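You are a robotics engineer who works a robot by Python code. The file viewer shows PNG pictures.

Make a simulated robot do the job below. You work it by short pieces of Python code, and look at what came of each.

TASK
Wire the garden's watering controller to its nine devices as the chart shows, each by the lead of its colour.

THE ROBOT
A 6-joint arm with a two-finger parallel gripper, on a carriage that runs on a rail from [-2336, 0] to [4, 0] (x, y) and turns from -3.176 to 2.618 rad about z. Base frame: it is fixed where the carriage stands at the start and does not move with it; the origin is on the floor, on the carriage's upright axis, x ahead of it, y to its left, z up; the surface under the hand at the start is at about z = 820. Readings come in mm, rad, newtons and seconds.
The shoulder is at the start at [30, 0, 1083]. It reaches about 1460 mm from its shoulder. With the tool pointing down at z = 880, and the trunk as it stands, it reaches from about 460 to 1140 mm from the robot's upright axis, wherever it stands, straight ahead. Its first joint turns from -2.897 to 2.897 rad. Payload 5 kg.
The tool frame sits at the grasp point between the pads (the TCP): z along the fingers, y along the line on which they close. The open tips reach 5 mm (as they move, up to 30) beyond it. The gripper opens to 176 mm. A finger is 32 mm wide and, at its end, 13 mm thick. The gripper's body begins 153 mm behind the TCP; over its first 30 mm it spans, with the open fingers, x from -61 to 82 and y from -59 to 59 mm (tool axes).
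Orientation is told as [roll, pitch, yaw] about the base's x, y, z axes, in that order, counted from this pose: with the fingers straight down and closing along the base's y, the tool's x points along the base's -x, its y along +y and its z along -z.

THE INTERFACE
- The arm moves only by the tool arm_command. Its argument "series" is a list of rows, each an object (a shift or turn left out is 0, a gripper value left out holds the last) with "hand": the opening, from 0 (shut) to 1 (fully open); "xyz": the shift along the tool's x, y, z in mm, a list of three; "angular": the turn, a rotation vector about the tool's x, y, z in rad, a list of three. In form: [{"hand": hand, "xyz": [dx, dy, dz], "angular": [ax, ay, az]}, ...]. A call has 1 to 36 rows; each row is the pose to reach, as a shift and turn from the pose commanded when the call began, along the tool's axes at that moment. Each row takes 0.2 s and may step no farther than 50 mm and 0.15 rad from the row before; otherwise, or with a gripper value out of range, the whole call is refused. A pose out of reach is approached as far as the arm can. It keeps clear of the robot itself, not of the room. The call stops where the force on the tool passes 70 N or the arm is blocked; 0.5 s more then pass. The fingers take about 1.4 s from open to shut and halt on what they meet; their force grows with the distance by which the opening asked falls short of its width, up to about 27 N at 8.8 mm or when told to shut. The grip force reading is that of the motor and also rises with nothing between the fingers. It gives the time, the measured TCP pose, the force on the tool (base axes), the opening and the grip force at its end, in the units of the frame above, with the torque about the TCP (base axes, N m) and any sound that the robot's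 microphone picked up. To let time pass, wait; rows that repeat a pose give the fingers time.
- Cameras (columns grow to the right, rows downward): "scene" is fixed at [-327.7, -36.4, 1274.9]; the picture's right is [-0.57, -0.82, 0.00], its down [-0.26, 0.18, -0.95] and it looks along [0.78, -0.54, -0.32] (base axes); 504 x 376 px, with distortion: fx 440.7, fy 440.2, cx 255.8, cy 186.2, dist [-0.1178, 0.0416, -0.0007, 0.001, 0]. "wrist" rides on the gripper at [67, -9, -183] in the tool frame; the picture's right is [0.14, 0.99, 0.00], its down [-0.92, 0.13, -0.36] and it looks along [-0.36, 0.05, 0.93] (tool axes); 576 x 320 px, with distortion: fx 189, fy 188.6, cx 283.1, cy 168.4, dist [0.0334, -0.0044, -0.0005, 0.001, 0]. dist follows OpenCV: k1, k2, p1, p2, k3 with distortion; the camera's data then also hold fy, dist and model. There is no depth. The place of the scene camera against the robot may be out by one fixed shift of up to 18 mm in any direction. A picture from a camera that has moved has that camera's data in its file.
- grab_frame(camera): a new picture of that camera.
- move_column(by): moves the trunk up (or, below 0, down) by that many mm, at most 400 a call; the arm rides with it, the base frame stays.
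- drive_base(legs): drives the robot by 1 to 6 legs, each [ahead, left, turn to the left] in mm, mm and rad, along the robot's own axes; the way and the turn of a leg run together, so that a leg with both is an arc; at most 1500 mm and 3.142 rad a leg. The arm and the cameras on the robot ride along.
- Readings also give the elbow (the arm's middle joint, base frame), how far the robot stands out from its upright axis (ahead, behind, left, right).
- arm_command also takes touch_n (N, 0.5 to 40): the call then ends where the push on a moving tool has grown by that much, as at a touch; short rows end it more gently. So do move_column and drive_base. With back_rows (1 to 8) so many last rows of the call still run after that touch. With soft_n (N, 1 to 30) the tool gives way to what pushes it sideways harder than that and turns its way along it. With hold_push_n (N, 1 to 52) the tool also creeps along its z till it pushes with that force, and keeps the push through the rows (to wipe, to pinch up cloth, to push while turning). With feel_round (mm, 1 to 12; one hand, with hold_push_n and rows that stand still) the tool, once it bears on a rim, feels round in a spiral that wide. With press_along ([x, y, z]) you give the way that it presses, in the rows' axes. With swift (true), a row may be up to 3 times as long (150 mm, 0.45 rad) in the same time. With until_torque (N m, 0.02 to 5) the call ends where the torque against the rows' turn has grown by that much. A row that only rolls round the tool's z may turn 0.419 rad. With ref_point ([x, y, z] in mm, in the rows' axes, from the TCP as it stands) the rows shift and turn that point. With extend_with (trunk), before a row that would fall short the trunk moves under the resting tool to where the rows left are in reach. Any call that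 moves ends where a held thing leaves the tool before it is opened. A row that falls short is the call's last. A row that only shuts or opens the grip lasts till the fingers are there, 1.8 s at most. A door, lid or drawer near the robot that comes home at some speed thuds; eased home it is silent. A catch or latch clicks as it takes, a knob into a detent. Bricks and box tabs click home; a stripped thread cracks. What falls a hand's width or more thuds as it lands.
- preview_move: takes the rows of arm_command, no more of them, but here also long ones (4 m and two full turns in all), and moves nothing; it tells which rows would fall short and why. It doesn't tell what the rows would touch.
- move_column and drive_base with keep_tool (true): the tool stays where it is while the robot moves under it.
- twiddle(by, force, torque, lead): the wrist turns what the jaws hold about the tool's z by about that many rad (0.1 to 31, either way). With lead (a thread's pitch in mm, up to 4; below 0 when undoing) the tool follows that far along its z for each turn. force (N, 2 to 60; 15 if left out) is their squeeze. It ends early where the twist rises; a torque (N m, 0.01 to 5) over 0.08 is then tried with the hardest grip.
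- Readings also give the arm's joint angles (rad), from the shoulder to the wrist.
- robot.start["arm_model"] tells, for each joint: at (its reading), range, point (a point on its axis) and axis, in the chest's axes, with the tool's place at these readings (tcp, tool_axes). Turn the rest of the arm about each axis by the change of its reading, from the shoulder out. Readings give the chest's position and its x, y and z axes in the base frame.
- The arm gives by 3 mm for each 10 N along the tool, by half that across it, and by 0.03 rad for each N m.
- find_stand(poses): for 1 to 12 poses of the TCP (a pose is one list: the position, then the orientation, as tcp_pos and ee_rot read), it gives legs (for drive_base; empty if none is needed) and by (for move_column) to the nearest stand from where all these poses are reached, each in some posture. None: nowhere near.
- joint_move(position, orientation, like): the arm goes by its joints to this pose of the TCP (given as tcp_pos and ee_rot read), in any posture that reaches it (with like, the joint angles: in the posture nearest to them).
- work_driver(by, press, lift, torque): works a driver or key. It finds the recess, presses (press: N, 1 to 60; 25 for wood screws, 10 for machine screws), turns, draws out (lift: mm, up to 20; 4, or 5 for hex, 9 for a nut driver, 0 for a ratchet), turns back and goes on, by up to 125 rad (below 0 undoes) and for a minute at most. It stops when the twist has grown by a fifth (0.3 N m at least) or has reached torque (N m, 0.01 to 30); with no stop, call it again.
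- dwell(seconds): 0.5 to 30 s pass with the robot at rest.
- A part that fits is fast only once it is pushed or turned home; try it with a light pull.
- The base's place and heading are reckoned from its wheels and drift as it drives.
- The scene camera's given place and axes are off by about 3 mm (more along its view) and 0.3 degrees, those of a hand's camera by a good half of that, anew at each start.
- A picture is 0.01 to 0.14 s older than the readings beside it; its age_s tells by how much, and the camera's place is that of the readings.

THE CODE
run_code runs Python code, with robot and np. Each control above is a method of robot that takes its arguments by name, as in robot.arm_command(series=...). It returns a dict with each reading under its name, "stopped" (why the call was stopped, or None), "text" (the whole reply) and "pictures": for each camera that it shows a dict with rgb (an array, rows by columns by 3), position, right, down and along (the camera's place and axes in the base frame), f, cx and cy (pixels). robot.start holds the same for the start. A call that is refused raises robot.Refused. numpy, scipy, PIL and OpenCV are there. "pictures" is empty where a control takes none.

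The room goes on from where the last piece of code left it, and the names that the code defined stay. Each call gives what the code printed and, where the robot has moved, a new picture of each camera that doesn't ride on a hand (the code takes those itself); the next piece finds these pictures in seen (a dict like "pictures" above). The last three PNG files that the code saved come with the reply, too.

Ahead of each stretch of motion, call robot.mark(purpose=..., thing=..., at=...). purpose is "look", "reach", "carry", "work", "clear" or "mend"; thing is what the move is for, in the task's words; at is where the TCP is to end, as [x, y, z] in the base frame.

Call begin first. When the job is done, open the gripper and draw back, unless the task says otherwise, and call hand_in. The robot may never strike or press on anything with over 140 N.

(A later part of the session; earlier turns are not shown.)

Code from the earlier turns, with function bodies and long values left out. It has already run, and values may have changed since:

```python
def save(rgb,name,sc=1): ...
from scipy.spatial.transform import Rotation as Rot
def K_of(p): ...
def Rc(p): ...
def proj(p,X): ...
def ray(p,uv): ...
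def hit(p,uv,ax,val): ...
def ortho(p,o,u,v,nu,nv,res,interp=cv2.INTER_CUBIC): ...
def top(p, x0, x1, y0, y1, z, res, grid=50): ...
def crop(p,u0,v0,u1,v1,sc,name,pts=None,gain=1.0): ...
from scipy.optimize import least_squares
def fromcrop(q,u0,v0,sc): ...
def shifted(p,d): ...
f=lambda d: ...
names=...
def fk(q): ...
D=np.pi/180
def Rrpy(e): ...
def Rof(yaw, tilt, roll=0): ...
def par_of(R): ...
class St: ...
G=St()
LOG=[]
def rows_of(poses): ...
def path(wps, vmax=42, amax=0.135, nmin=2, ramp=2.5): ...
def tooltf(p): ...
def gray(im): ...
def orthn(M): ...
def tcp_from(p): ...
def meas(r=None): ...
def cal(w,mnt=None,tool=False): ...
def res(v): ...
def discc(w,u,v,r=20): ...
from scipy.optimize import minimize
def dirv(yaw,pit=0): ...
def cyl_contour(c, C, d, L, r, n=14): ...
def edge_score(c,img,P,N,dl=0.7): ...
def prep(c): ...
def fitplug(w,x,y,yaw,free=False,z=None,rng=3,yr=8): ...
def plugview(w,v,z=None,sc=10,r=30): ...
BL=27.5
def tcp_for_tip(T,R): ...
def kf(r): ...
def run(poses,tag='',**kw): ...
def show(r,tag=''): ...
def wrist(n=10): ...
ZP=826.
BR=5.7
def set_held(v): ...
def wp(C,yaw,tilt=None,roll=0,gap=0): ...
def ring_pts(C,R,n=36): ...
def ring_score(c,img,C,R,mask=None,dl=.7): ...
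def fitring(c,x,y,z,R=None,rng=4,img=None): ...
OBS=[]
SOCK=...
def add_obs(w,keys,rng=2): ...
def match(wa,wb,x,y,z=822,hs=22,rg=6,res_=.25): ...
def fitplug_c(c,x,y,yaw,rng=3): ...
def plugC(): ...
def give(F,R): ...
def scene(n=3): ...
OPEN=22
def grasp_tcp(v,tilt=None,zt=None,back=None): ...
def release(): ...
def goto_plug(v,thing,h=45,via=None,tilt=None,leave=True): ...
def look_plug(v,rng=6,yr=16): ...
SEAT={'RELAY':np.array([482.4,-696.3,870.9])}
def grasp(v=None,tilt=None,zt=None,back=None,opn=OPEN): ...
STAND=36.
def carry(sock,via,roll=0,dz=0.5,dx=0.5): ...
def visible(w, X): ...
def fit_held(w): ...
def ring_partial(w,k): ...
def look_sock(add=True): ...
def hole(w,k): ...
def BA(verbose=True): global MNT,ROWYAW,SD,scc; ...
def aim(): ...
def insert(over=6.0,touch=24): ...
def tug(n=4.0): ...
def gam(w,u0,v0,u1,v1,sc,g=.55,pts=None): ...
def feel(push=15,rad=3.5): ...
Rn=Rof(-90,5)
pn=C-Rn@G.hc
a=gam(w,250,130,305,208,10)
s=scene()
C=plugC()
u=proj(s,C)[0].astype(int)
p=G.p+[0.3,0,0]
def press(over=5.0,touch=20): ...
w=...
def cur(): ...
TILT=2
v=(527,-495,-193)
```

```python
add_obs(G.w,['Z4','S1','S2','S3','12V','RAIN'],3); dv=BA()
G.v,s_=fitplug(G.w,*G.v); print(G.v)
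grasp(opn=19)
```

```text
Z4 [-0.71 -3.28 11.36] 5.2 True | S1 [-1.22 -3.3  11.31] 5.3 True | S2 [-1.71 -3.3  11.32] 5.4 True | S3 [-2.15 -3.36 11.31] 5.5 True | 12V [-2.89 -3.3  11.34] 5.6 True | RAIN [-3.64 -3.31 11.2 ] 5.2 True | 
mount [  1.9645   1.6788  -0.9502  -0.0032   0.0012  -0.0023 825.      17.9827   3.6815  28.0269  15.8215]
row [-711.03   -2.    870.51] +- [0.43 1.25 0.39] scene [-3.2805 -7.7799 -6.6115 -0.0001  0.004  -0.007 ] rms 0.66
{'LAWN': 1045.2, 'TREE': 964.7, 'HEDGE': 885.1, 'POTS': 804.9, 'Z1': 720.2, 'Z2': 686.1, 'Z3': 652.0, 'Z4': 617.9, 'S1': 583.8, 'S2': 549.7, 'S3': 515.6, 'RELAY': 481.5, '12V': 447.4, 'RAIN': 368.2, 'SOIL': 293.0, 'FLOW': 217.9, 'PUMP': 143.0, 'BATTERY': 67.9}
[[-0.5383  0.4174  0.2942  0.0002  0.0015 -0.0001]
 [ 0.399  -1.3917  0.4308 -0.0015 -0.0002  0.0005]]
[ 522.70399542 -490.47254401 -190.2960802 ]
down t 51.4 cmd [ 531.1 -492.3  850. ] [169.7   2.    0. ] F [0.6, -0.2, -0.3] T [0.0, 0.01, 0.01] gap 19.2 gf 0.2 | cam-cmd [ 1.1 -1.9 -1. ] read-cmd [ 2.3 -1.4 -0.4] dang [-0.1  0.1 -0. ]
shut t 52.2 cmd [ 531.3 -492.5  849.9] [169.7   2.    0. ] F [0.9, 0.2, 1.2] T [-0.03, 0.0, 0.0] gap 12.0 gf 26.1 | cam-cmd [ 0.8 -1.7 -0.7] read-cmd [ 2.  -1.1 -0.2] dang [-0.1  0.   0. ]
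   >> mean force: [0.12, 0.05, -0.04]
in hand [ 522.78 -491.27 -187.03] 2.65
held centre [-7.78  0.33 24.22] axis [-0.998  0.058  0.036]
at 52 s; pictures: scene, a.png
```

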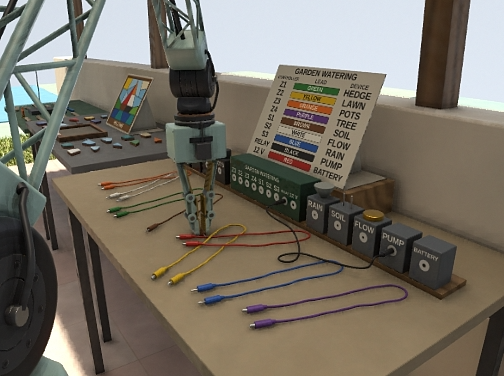

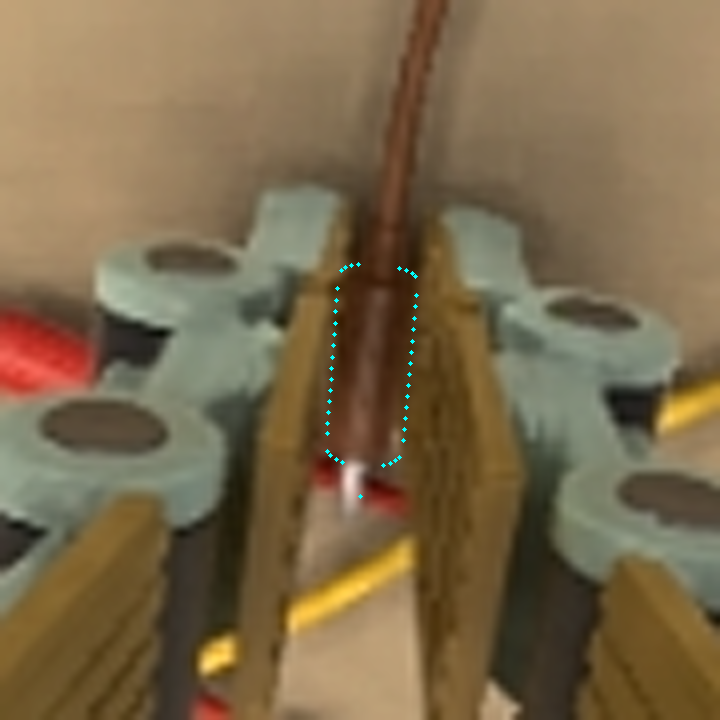

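```python
def run(poses,tag='',**kw):
    p0=G.p.copy(); Rp=G.R.copy()
    r=robot.arm_command(series=rows_of(poses),**kw)
    G.r=r; LOG.append(r); G.gap=poses[-1][2]
    if 'hold_push_n' in kw or 'soft_n' in kw or r['stopped']:
        G.p,G.R=meas(); G.C=np.eye(3)*25
    else:
        d=np.linalg.norm(poses[-1][0]-p0)
        G.C=G.C+np.eye(3)*(0.004+(0.0018*d)**2)
        G.p,G.R=poses[-1][0].copy(),poses[-1][1].copy()
    kf(r); show(r,tag); return r
def exv(): return np.array([-np.cos(G.tilt*D),0,np.sin(G.tilt*D)])
def held_len(w,hc):
    # apparent ends of the body along its axis, the axis fixed midway between the pads
    c=cal(w,tool=True); img=prep(c); ex=exv()
    def f(v):
        P,N=cyl_contour(c,hc+ex*(v[0]+v[1])/2,ex,BL+v[0]-v[1],BR); P2,N2=P[28:],N[28:]
        return -np.sqrt(edge_score(c,img,P2,N2)).mean()
    g=min([(a,a+b) for a in np.arange(-3,3.1,.5) for b in(-2,-1,0,1,2)],key=f)
    o=minimize(f,g,method='Nelder-Mead',options=dict(initial_simplex=np.vstack([g,np.array(g)+np.eye(2)*.4]),xatol=.02))
    return o.x
def held_axial(w):
    hc=G.hc.copy(); hc[1]=0; c=cal(w,tool=True); img=prep(c); ex=exv()
    ts=np.arange(-4,4.01,.1); sc_=[np.sqrt(edge_score(c,img,*[a[28:] for a in cyl_contour(c,hc+ex*t,ex,BL,BR)])).mean() for t in ts]
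    t=ts[int(np.argmax(sc_))]; print('axial shift',round(t,2),'ends (front,rear)',held_len(w,hc).round(2)); G.hc=hc+ex*t; G.hd=ex
def pnp(w,k):
    c=cal(w); im=prep(c); X=[];U=[]; used=[]
    for q in names:
        if q in SEAT or q==k: continue
        u=proj(c,SOCK[q])[0]
        if not(16<u[0]<560) or -48<SOCK[q][0]-SOCK[k][0]<85: continue
        v,s_=fitring(c,*SOCK[q],img=im,rng=2)
        if s_>4.6 and abs(v[2]-11)<.45 and abs(v[0]-SOCK[q][0])<4: X.append(SOCK[q]);U.append(proj(c,[v[0],SOCK[q][1],v[1]])[0]); used.append(q); OBS.append((w,q,U[-1]))
    u,s_=hole(w,k); X.append(SOCK[k]); U.append(u); OBS.append((w,k,u))
    f=lambda d:np.r_[((proj(shifted(c,d),X)-np.array(U))/.2).ravel(),d[:3]/[1,.8,.6],d[3:]/.0012]
    o=least_squares(f,np.zeros(6),loss='soft_l1',f_scale=1.5); print('rings',used,'view shift',o.x.round(4),'rms',np.sqrt((o.fun**2).mean()).round(2))
    return o.x,u
def aim():
    w=G.w; k=G.sock; c=cal(w); held_axial(w)
    d,u=pnp(w,k); Rd=Rot.from_rotvec(d[3:]).as_matrix()
    tip=G.p+G.R@(G.hc+G.hd*(BL/2+11)); tipc=c['position']+d[:3]+Rd@(tip-c['position'])
    X=hit(c,u,1,SOCK[k][1])[0]; e=SOCK[k]-tipc
    print('hole - pin (ray)',(X-tip).round(2),'(rings)',e.round(2),'(model)',(SOCK[k]-tip).round(2))
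    G.d=np.array([((X-tip)[0]+e[0])/2,0,e[2]]); G.dy=(tipc-tip)[1]; print('shift',G.d.round(2))
    pts=proj(c,[X,tip,G.p+G.R@(G.hc-G.hd*BL/2)])
    save(np.hstack([gam(G.wg,258,136,302,206,12,.7),gam(w,258,136,302,206,12,.7),gam(w,258,136,302,206,12,.7,pts=pts)]),'a.png'); save(w['rgb'],'b.png',2.5)
held_axial(G.wg); print(G.hc)
def carry(sock,via,roll=0,dz=0.3,dx=0.5):
    S=SOCK[sock]; G.sock=sock; G.roll=roll; c=cur(); C=plugC(); yaw=-90.; sg=np.sign(c[3]-yaw)
    end=S+[dx,STAND,dz]
    W=[wp(C+[0,-2,45],c[3]-4*sg,G.tilt,c[5])]+[wp(q[:3],q[3],G.tilt,q[4] if len(q)>4 else 0) for q in via]+[wp(end+[0,34,12],yaw+2*sg,G.tilt,roll),wp(end,yaw,G.tilt,roll)]
    P=path(W,vmax=46,amax=0.145,ramp=3)
    print(len(P)); pv=robot.preview_move(series=rows_of(P))['text']
    assert 'every row is in reach' in pv,pv
    robot.mark(purpose='carry',thing=G.thing+' to '+sock,at=W[-1][:3])
    run(P,'carry'); G.w=wrist(); return G.w
carry('S1',[(555,-555,905,-135)]); aim()
```

```text
axial shift 4.0 ends (front,rear) [5.2  1.12]
[-11.78203281   0.          24.36131297]
17
carry t 56.1 cmd [ 584.2 -663.1  894.6] [-90.1   2.    0.1] F [-0.6, 0.0, 0.4] T [-0.01, -0.05, 0.01] gap 12.0 gf 26.7 | cam-cmd [-0.8 -1.8 -0.7] read-cmd [ 0.2 -1.1 -0.3] dang [-0.2 -0.1  0.4]
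axial shift -4.0 ends (front,rear) [-1.53 -4.15]
rings ['Z2', 'S3', '12V', 'RAIN', 'SOIL'] view shift [-1.3732 -2.175  -0.4298 -0.0003 -0.0051 -0.0046] rms 1.63
hole - pin (ray) [  0.78 -14.72  -4.42] (rings) [  0.42 -12.45   0.23] (model) [ -0.41 -14.72  -0.12]
shift [0.6  0.   0.23]
at 56 s; pictures: scene, a.png, b.png
```

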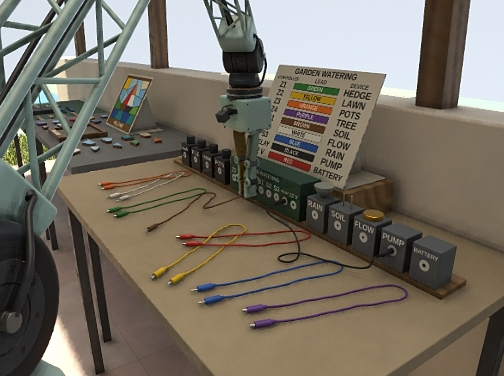

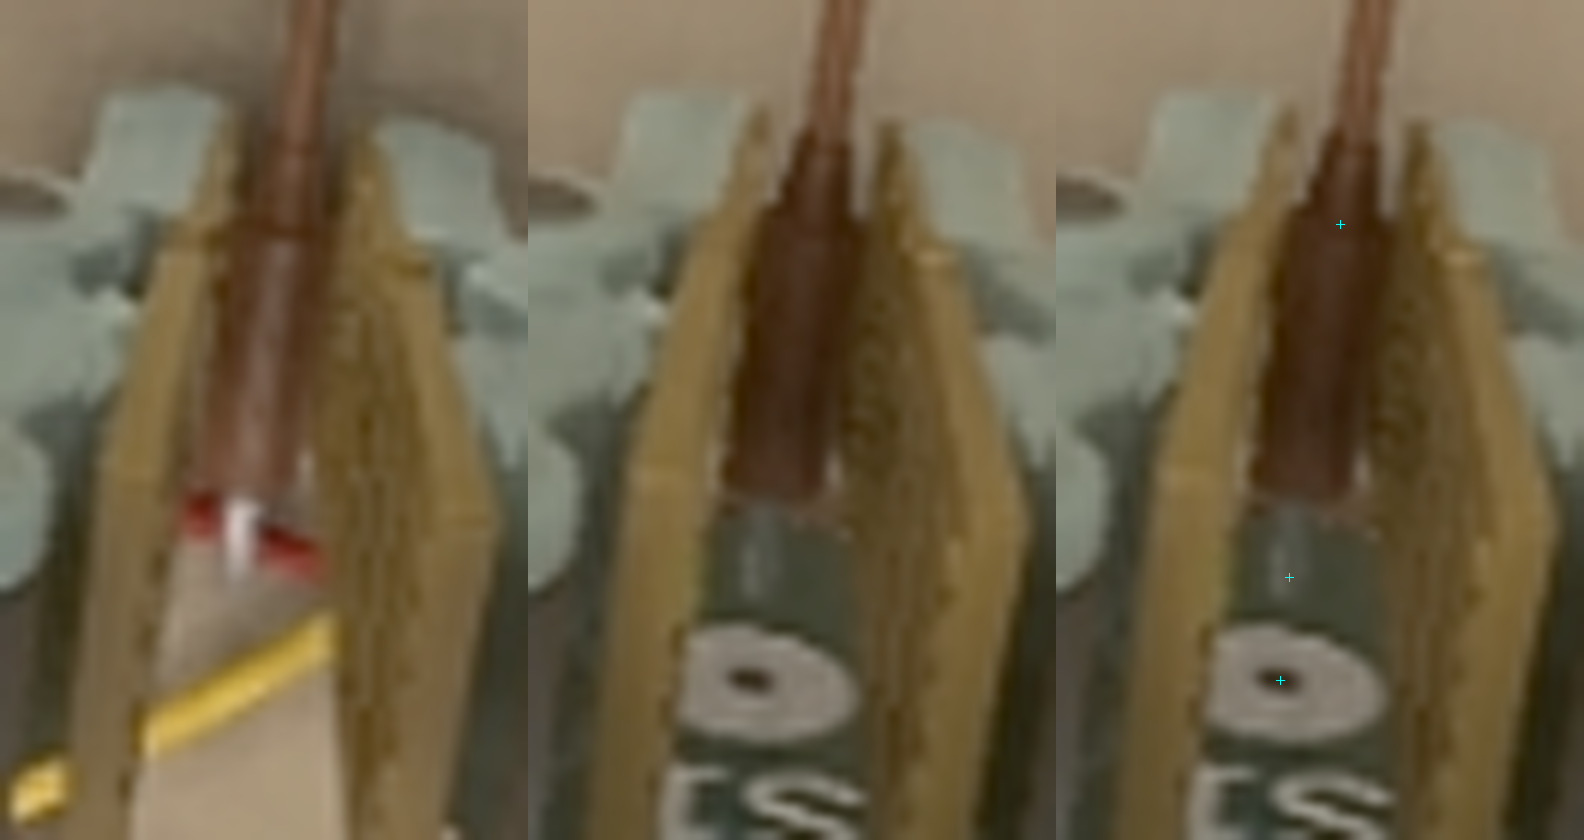

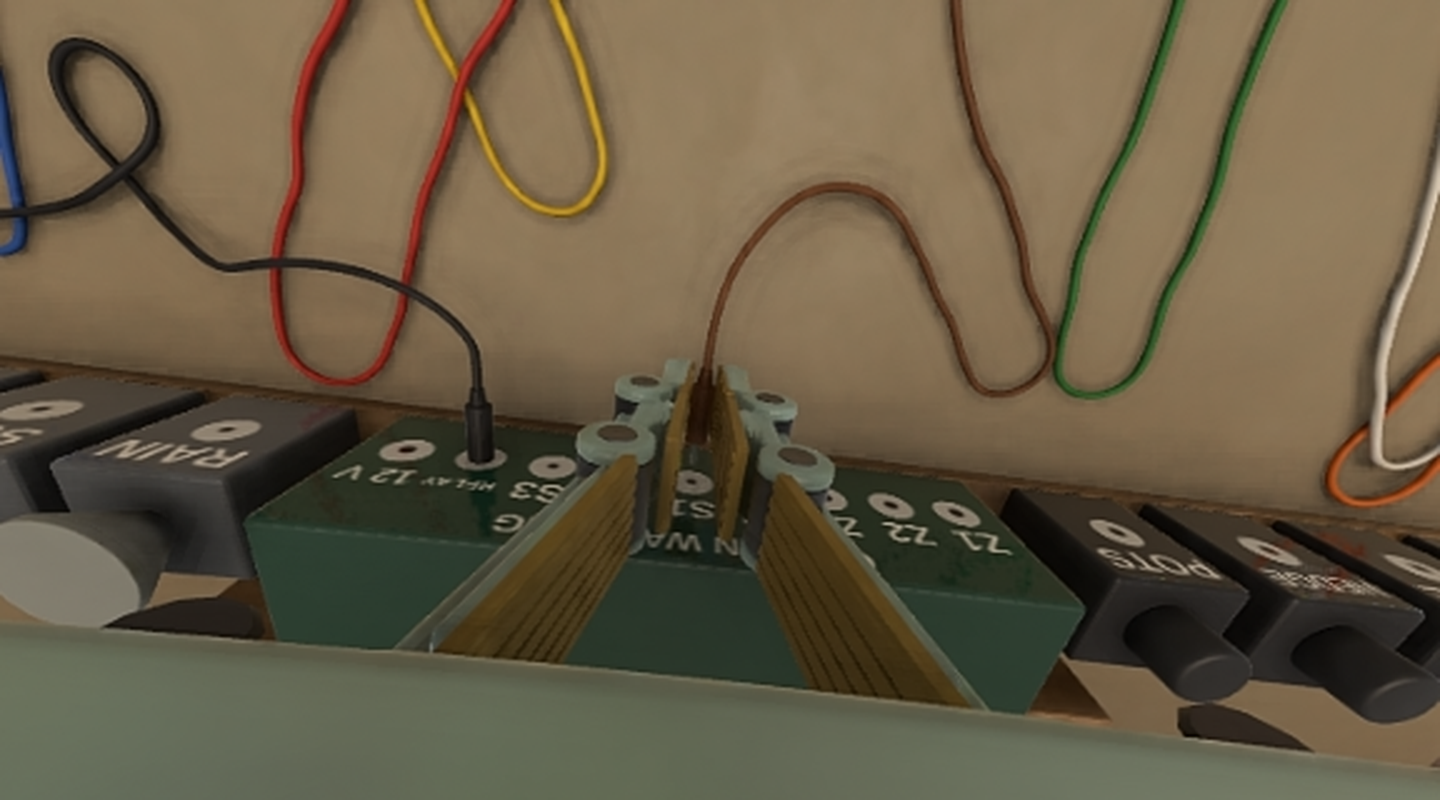

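```python
OBS=[o for o in OBS if o[0] is not G.w]
def blend(w):
    pc,Rcam=w['raw']; pr=np.array(G.r['tcp_pos']); Rr=Rrpy(G.r['ee_rot'])
    w['cmd']=(G.p.copy(),G.R.copy())
    w['tcp']=(pc+pr+G.p)/3; w['R']=Rot.from_matrix(np.array([Rcam,Rr,G.R])).mean([2,2,1]).as_matrix()
_wr=wrist
def wrist(n=10):
    w=_wr(n); blend(w); return w
blend(G.w)
def pnp(w,k,verbose=True):
    global OBS
    c=cal(w); im=prep(c); X=[];U=[]; used=[]
    for q in names:
        if q in SEAT or q==k: continue
        u=proj(c,SOCK[q])[0]
        if not(14<u[0]<562) or -58<SOCK[q][0]-SOCK[k][0]<85: continue
        v,s_=fitring(c,*SOCK[q],img=im,rng=4)
        ok=s_>4.6 and abs(v[2]-11)<.6 and abs(v[0]-SOCK[q][0])<7
        if verbose: print('  ',q,(v-[SOCK[q][0],SOCK[q][2],0]).round(2),round(s_,1),ok)
        if ok: X.append(SOCK[q]);U.append(proj(c,[v[0],SOCK[q][1],v[1]])[0]); used.append(q)
    u,s_=hole(w,k); X.append(SOCK[k]); U.append(u); used.append(k)
    OBS=[o for o in OBS if o[0] is not w]+[(w,q,a) for q,a in zip(used,U)]
    f=lambda d:np.r_[((proj(shifted(c,d),X)-np.array(U))/.2).ravel(),d[:3]/[1,1,.8],d[3:]/.002]
    o=least_squares(f,np.zeros(6),loss='soft_l1',f_scale=1.5); print('rings',used,'view shift',o.x.round(4),'rms',np.sqrt((o.fun**2).mean()).round(2))
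    if verbose: print(o.fun.round(1))
    return o.x,u
def aim(verbose=False,axial=True):
    w=G.w; k=G.sock; c=cal(w)
    if axial: held_axial(w)
    d,u=pnp(w,k,verbose); Rd=Rot.from_rotvec(d[3:]).as_matrix()
    tip=w['tcp']+w['R']@(G.hc+G.hd*(BL/2+11)); tipc=c['position']+d[:3]+Rd@(tip-c['position'])
    X=hit(c,u,1,SOCK[k][1])[0]; e=SOCK[k]-tipc; em=SOCK[k]-(G.p+G.R@(G.hc+G.hd*(BL/2+11)))
    print('hole - pin (ray)',(X-tip).round(2),'(rings)',e.round(2),'(commanded)',em.round(2))
    G.d=np.array([((X-tip)[0]+e[0])/2,0,e[2]]); G.dy=em[1]-e[1]; print('shift',G.d.round(2),'dy',round(G.dy,2))
    pts=proj(c,[X,tip,w['tcp']+w['R']@(G.hc-G.hd*BL/2),w['tcp']+w['R']@(G.hc+G.hd*BL/2)])
    save(np.hstack([gam(G.wg,258,136,302,206,12,.7),gam(w,258,136,302,206,12,.7),gam(w,258,136,302,206,12,.7,pts=pts)]),'a.png'); save(w['rgb'],'b.png',2.5)
print(G.hc); aim(True,False)
```

```text
[-7.7844695   0.         24.22171499]
   HEDGE [ 5.03 -3.5  11.08] 5.7 True
   POTS [ 3.52 -3.22 11.08] 6.1 True
   Z1 [ 2.53 -2.68 11.21] 6.0 True
   Z2 [ 2.16 -2.71 11.25] 5.7 True
   S3 [ 0.08 -1.97 11.14] 5.5 True
   12V [-0.44 -1.94 11.06] 5.8 True
   RAIN [-0.84 -1.67 11.08] 5.2 True
   SOIL [-1.03 -1.18 11.01] 4.8 True
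rings ['HEDGE', 'POTS', 'Z1', 'Z2', 'S3', '12V', 'RAIN', 'SOIL', 'S1'] view shift [-0.832  -1.0494  0.1651 -0.0009 -0.0012 -0.0014] rms 0.54
[ 0.   0.1  0.8  0.2 -0.6 -0.4 -0.6 -0.1  0.7 -0.3  0.2  0.1 -0.3  0.1  0.1 -0.4 -0.5  1.2 -0.8 -1.   0.2 -0.4 -0.6 -0.7]
hole - pin (ray) [  0.69 -13.78  -2.82] (rings) [  0.48 -12.54  -0.06] (commanded) [ -0.41 -14.72  -0.12]
shift [ 0.58  0.   -0.06] dy -2.18
at 56 s; pictures: a.png, b.png
```

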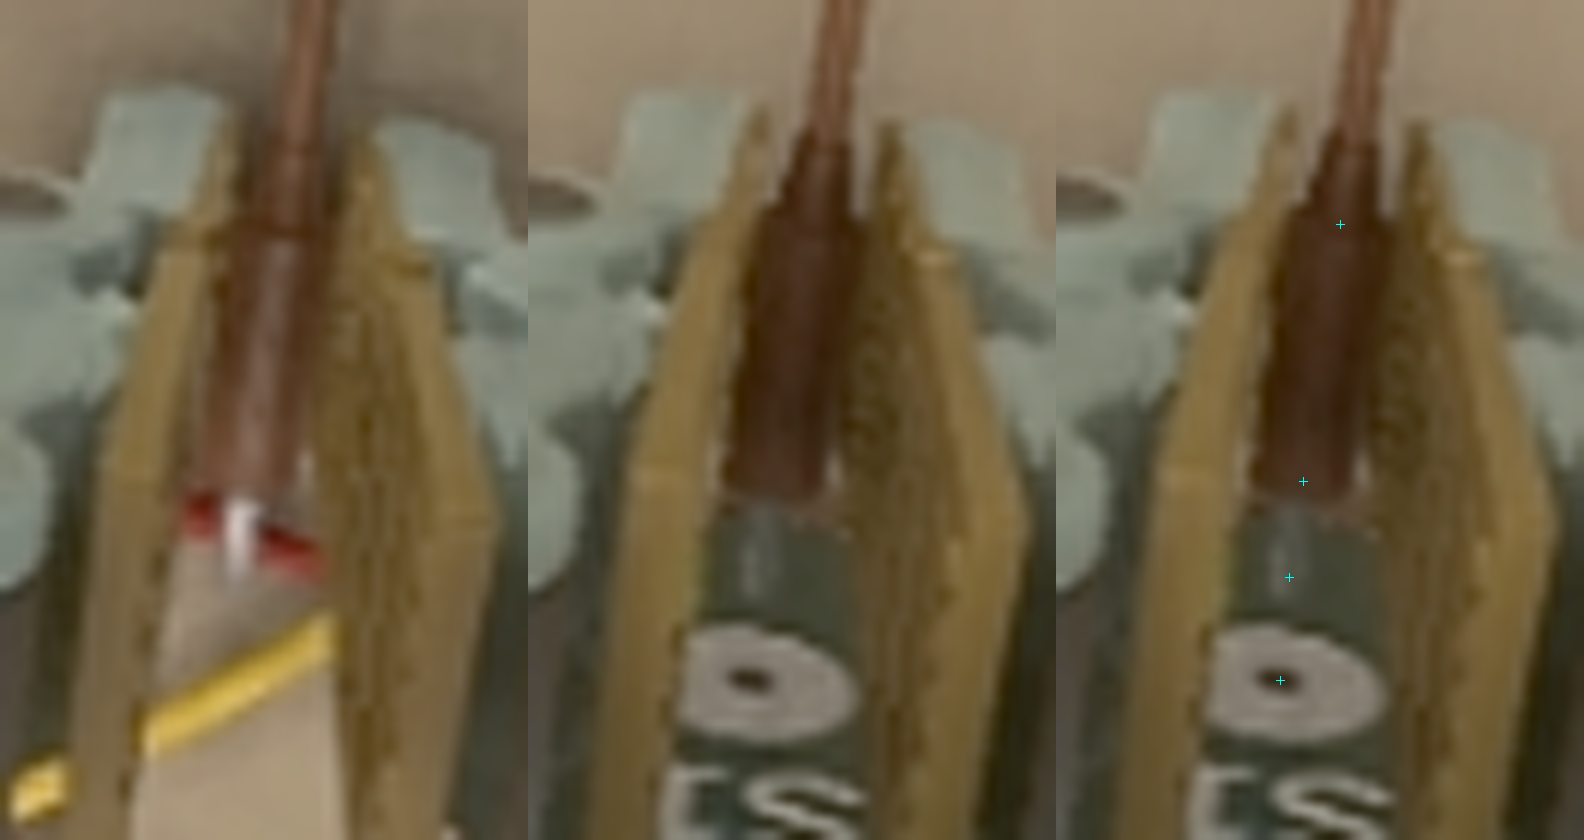

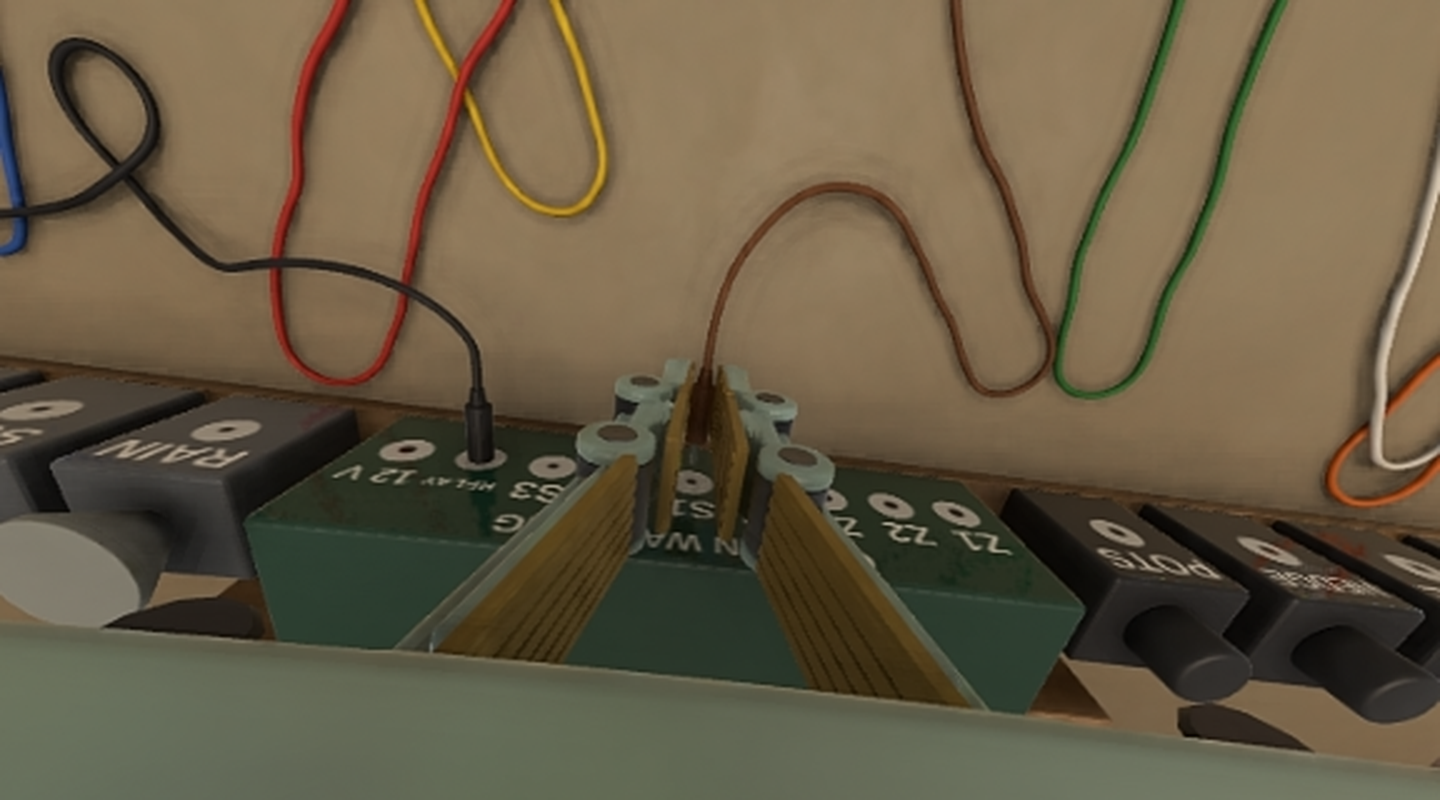

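```python
def insert(over=4.8,touch=16):
    k=G.sock; C=plugC(); L=C[1]+G.dy-(SOCK[k][1]+14.3)+over
    robot.mark(purpose='work',thing=G.thing+' into '+k,at=list(G.p+G.d+[0,-L+over,0]))
    n=int(np.ceil((L-7)/2.5)); ys=np.r_[3.5,7,7+(L-7)*np.arange(1,n+1)/n]
    P=[(G.p+G.d*min(1,(i+1)/2)+[0,-y,0],G.R.copy(),0) for i,y in enumerate(ys)]
    r=run(P,'push',touch_n=touch)
    F=np.array(r['force']); Cn=plugC()+give(F,G.R)+[0,.04*F[1],0]
    print('plug - socket',(Cn-SOCK[k]).round(1)); return 'snap' in r['text'] or 'click' in r['text']
def do_insert(**kw):
    if insert(**kw): tug()
    else: w=wrist(); save(gam(w,250,138,305,208,12,.7),'a.png')
    s=scene(); save(np.clip(top(s,30,1100,-730,-280,825,0.62,50)*1.3,0,255),'b.png')
do_insert()
```

```text
push t 58.6 cmd [ 584.8 -690.9  894.6] [-90.1   2.    0.1] F [-2.2, 12.1, 3.3] T [0.19, 0.01, -0.05] gap 12.0 gf 26.8 | cam-cmd [0.2 4.3 2.1] read-cmd [-0.8  3.1  1.4] dang [-0.1 -0.8 -0.1]
   >> heard: snap
plug - socket [ 0.5 15.8  1.2]
pull t 59.4 cmd [ 584.3 -685.8  895.3] [-90.1   2.    0.1] F [-2.2, -1.8, -0.4] T [0.0, 0.11, -0.05] gap 12.0 gf 26.1 | cam-cmd [-1.2 -1.4 -0.3] read-cmd [-0.4 -1.8  0.4] dang [ 0.  -0.2  0.1]
plug - socket [-0.  16.2  0.8]
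at 59 s; pictures: scene, a.png, b.png
```

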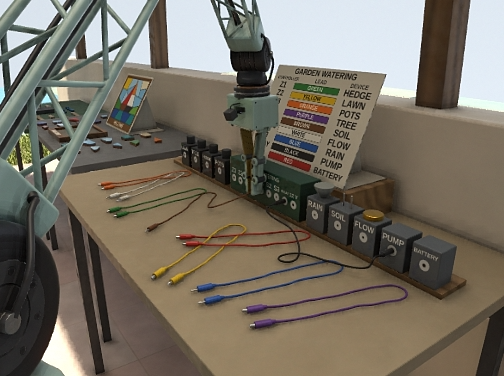

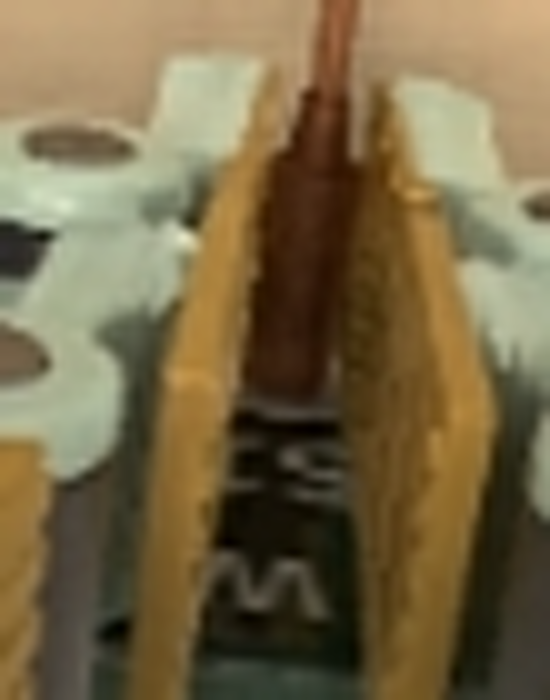

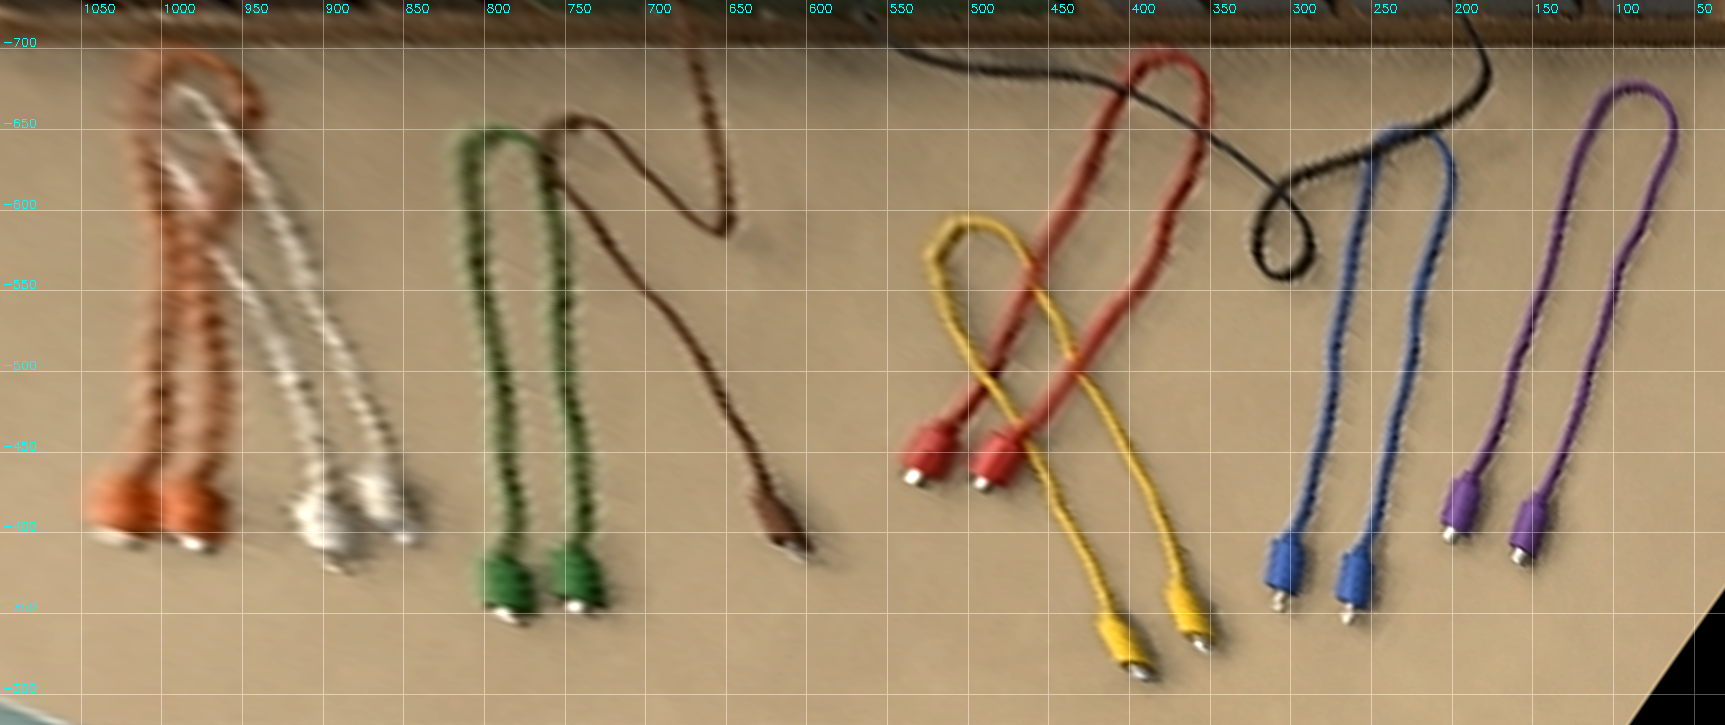

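```python
SEAT['S1']=None
def tug(n=5.5):
    k=G.sock; F=np.array(G.r['force']); 
    p=G.p+[F[0]*.2,F[1]*.35+n*.27,F[2]*.2]
    robot.mark(purpose='work',thing=G.thing+', light pull',at=list(p))
    r=run([((G.p+p)/2,G.R.copy(),0),(p,G.R.copy(),0),(p,G.R.copy(),0)],'pull')
    F=np.array(r['force']); Cn=plugC()+give(F,G.R); print('plug - socket',(Cn-SOCK[k]).round(1))
    if F[1]<-1.8: SEAT[k]=None; print('HOLDS')
    w=wrist(); G.ws=w; save(gam(w,250,138,305,208,8,.7),'a.png')
def grasp(v=None,tilt=None,zt=None,back=None,opn=OPEN):
    v=G.v if v is None else v; tilt=TILT if tilt is None else tilt
    off=G.w['tcp']-G.w['cmd'][0]
    g=grasp_tcp(v,tilt,zt,back)-off*[1,1,.5]
    robot.mark(purpose='reach',thing=G.thing,at=list(g))
    P=path([[*(g+[0,0,16]),v[2],tilt,0,opn],[*g,v[2],tilt,0,opn]],vmax=16,ramp=2)
    r=run(P,'down')
    if r['force'][2]>3: print('bears on something'); return False
    run([(G.p.copy(),G.R.copy(),0)],'shut')
    w=wrist(); G.tilt=tilt; G.wg=w
    hc=G.R.T@(np.array([v[0],v[1],ZP])-(g+off*[1,1,.5])); hc[1]=0; G.hc=hc; G.hd=exv(); print('held',hc.round(2),held_len(w,hc).round(2))
    c=cal(w,tool=True); save(gam(w,250,130,305,208,9,.7,pts=proj(c,cyl_contour(c,hc,exv(),BL,BR,4)[0])),'c.png')
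    return 11<G.r['finger_gap']<12.8
def held_axial(w):
    c=cal(w,tool=True); img=prep(c); ex=exv(); hc=G.hc
    ts=np.arange(-2,2.01,.1); sc_=[np.sqrt(edge_score(c,img,*[a[28:] for a in cyl_contour(c,hc+ex*t,ex,BL,BR)])).mean() for t in ts]
    t=ts[int(np.argmax(sc_))]; print('axial shift',round(t,2),'ends (front,rear)',held_len(w,hc).round(2))
    if abs(t)<1.9: G.hc=hc+ex*t*.7
v=(616,-405,118.5)
goto_plug(v,'brown lead, second plug'); look_plug(v)
```

```text
open t 60.2 cmd [ 584.5 -686.   895.5] [-90.1   2.    0.1] F [0.7, 1.2, 0.5] T [0.0, 0.02, -0.04] gap 21.6 gf 0.0 | cam-cmd [ 0.2 -1.8  0.7] read-cmd [1.3 0.5 1. ] dang [ 0.  -0.1 -0.1]
   >> mean force: [-0.78, -0.65, 0.02]
Traceback (most recent call last):
  File "code40", line 30, in <module>
    goto_plug(v,'brown lead, second plug'); look_plug(v)
    ~~~~~~~~~^^^^^^^^^^^^^^^^^^^^^^^^^^^^^
  File "code26", line 24, in goto_plug
    assert 'every row is in reach' in pv,pv
           ^^^^^^^^^^^^^^^^^^^^^^^^^^^^^
AssertionError: would fall short: row 24, 25, 26, 27, 28 (row 24: joint 6 at its end (1 is at the shoulder); short by 4.0 mm and 0.925 rad; another posture of the arm reaches the last pose; with extend_with the robot looks for a place from which the rows are in reach)
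at 60 s; pictures: scene
```

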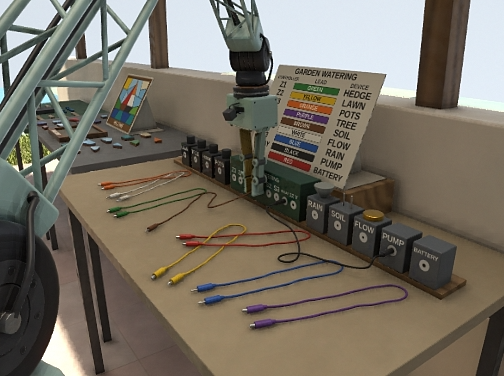

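```python
def rows_of(poses):
    rows=[]; prev=np.zeros(3)
    for p,R,g in poses:
        a=Rot.from_matrix(G.R.T@R).as_rotvec(); n=np.linalg.norm(a)
        if n>1:
            b=a*(1-2*np.pi/n)
            if np.linalg.norm(b-prev)<np.linalg.norm(a-prev): a=b
        prev=a
        rows.append({'hand':float(np.clip(g/176.,0,1)),'xyz':[float(v) for v in G.R.T@(p-G.p)],'angular':[float(v) for v in a]})
    return rows
def goto_plug(v,thing,h=45,via=None,tilt=None,leave=True):
    tilt=TILT if tilt is None else tilt
    g=grasp_tcp(v,tilt)+[0,0,h]
    def plan():
        c=cur(); sg=np.sign(v[2]-c[3])
        a=np.r_[c[:3]+[0,16,0]+34*(-G.R[:,2]),c[3]+3*sg,c[4],c[5]*.9,OPEN]
        mid=np.r_[(a[:2]+g[:2])/2,max(a[2],g[2])+35,(a[3]+v[2])/2,tilt,c[5]*.3,OPEN+2]
        P=path(([a] if leave else [])+(via or [mid])+[[*g,v[2],tilt,0,OPEN+4]],vmax=47,amax=0.146)
        pv=robot.preview_move(series=rows_of(P))['text']
        assert 'every row is in reach' in pv,pv
        return P
    if leave and G.gap<OPEN:
        plan()
        robot.mark(purpose='clear',thing=G.thing,at=list(G.p))
        run([(G.p.copy(),G.R.copy(),OPEN)],'open')
    P=plan(); G.thing=thing
    robot.mark(purpose='reach',thing=thing,at=list(g))
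    run(P,'over')
    G.w=wrist(); return G.w
goto_plug(v,'brown lead, second plug'); look_plug(v)
```

```text
over t 66.3 cmd [ 620.1 -412.3  895.5] [118.5   2.    0. ] F [-0.6, 0.6, -0.2] T [0.01, 0.02, -0.03] gap 25.7 gf 0.0 | cam-cmd [-0.1 -0.1  0.1] read-cmd [ 0.7 -0.1  1. ] dang [0.  0.  0.2]
plug [ 616.45 -405.77  119.29] 3.09
at 66 s; pictures: scene, a.png, b.png
```

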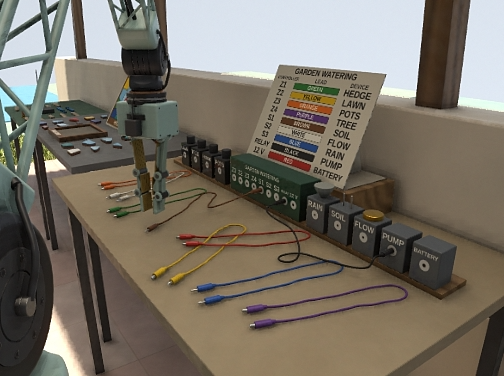

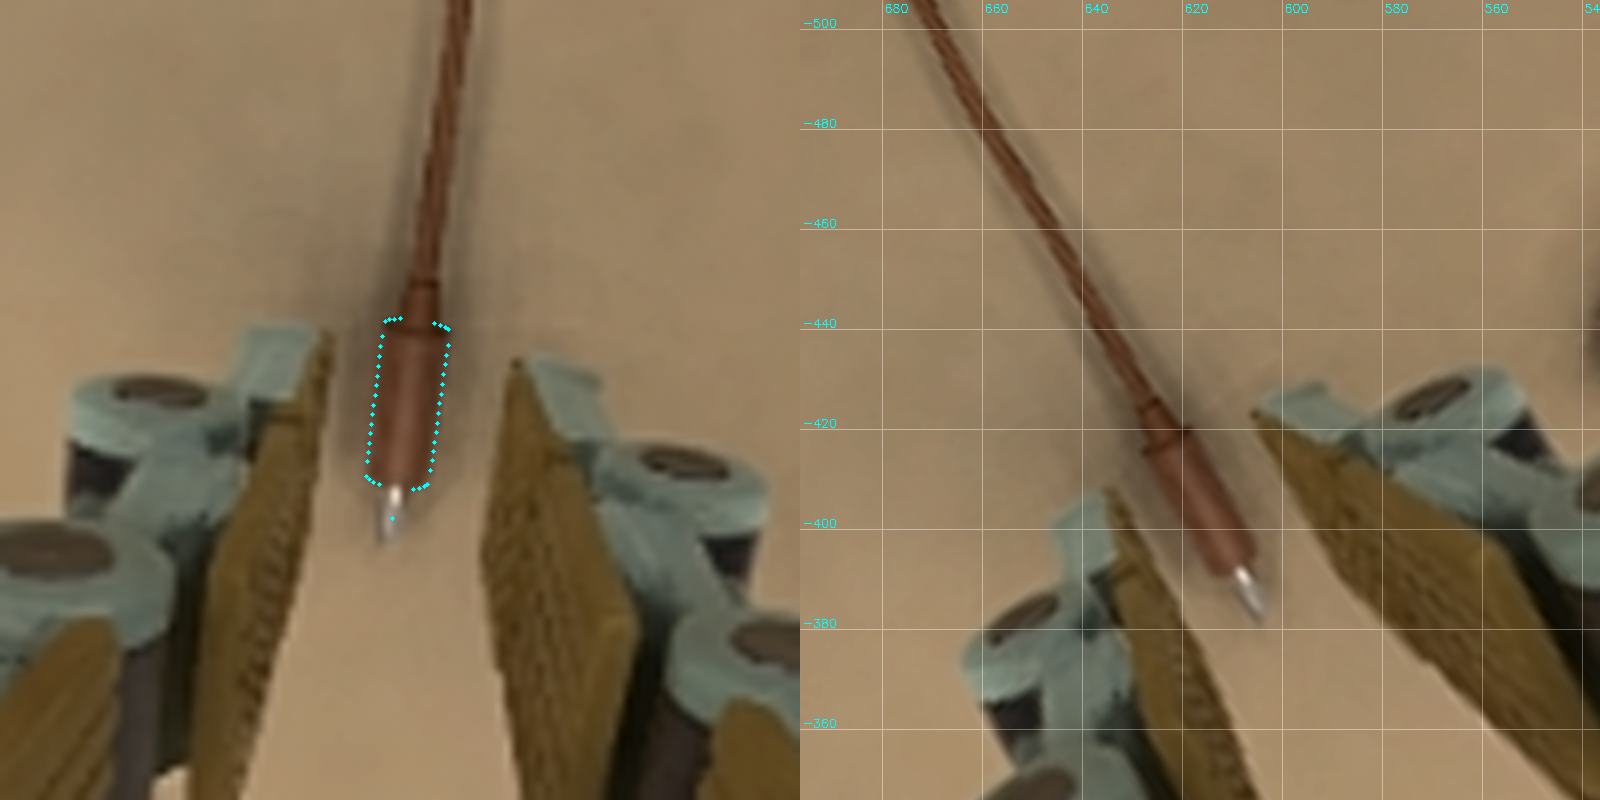

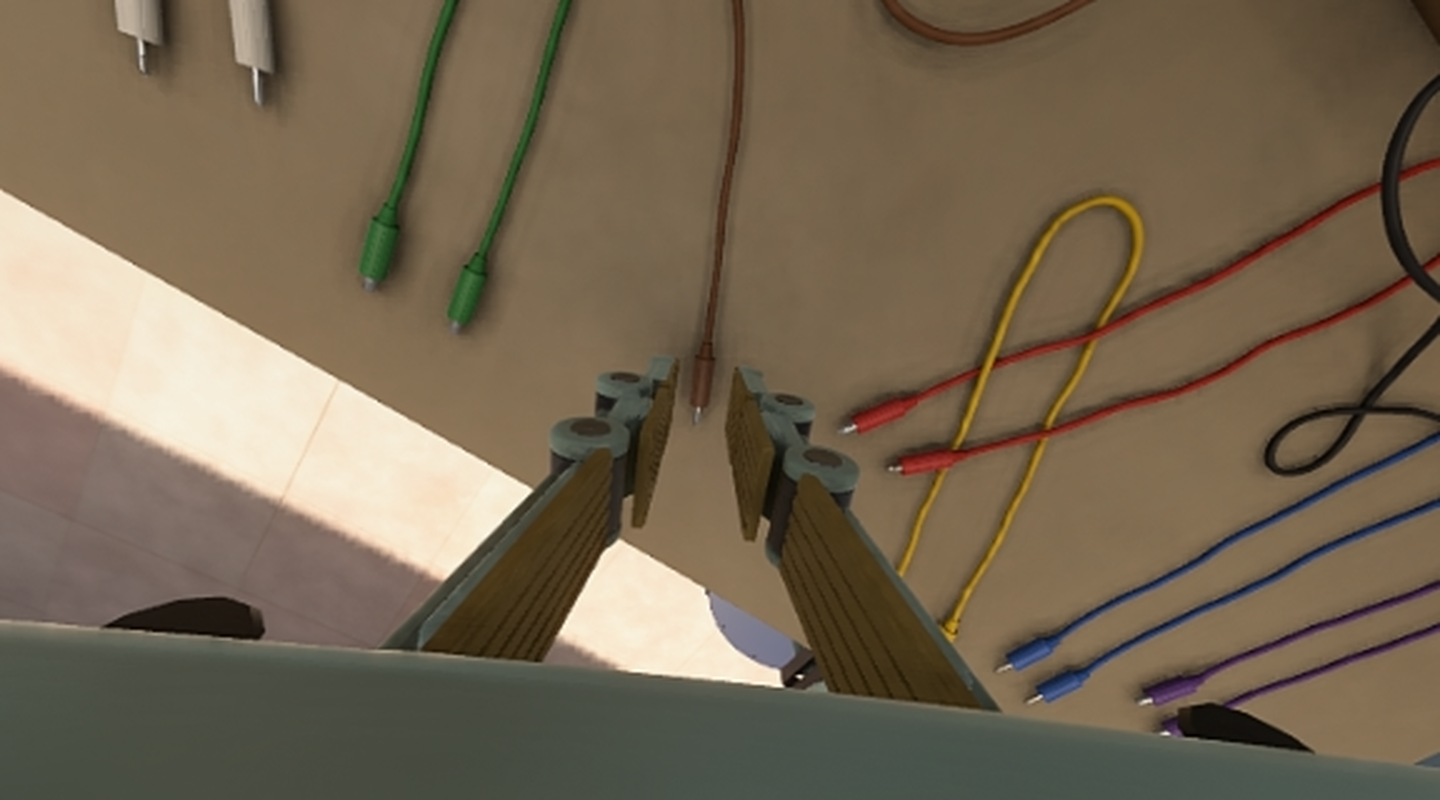

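```python
if grasp():
    carry('SOIL',[(510,-500,965,30),(350,-590,935,-55)]); aim()
```

```text
down t 67.6 cmd [ 620.5 -412.8  850. ] [119.3   2.    0.1] F [0.2, -0.7, -0.6] T [0.05, 0.03, 0.0] gap 21.6 gf 0.0 | cam-cmd [ 0.7  0.1 -0.5] read-cmd [0.4 0.3 0.8] dang [-0.1  0.1  0.3]
shut t 68.3 cmd [ 620.5 -412.6  850.2] [119.2   2.    0.1] F [-0.2, -0.1, -0.3] T [0.0, -0.01, 0.0] gap 12.0 gf 26.7 | cam-cmd [0.  0.6 0.3] read-cmd [0.1 0.2 0.8] dang [-0.  -0.3  0. ]
   >> mean force: [-0.03, -0.12, 0.16]
held [-7.38  0.   24.41] [-0.56 -0.68]
30
carry t 74.8 cmd [ 293.  -666.9  894.3] [-90.    2.   -0.1] F [-0.3, 0.1, -1.3] T [-0.03, -0.02, -0.05] gap 12.0 gf 26.7 | cam-cmd [-0.7 -0.3 -1.2] read-cmd [-0.1 -0.5  0.3] dang [ 0.2  0.  -0.3]
axial shift -0.1 ends (front,rear) [-0.19 -0.05]
rings ['Z3', 'Z4', 'S2', 'S3', '12V', 'FLOW', 'BATTERY', 'SOIL'] view shift [-0.3937 -0.1806  1.3175 -0.0008 -0.0003 -0.0009] rms 0.49
hole - pin (ray) [  0.77 -10.51  -1.88] (rings) [  0.74 -10.15  -0.78] (commanded) [  0.04 -10.78   0.32]
shift [ 0.76  0.   -0.78] dy -0.63
at 75 s; pictures: scene, c.png, a.png, b.png
```

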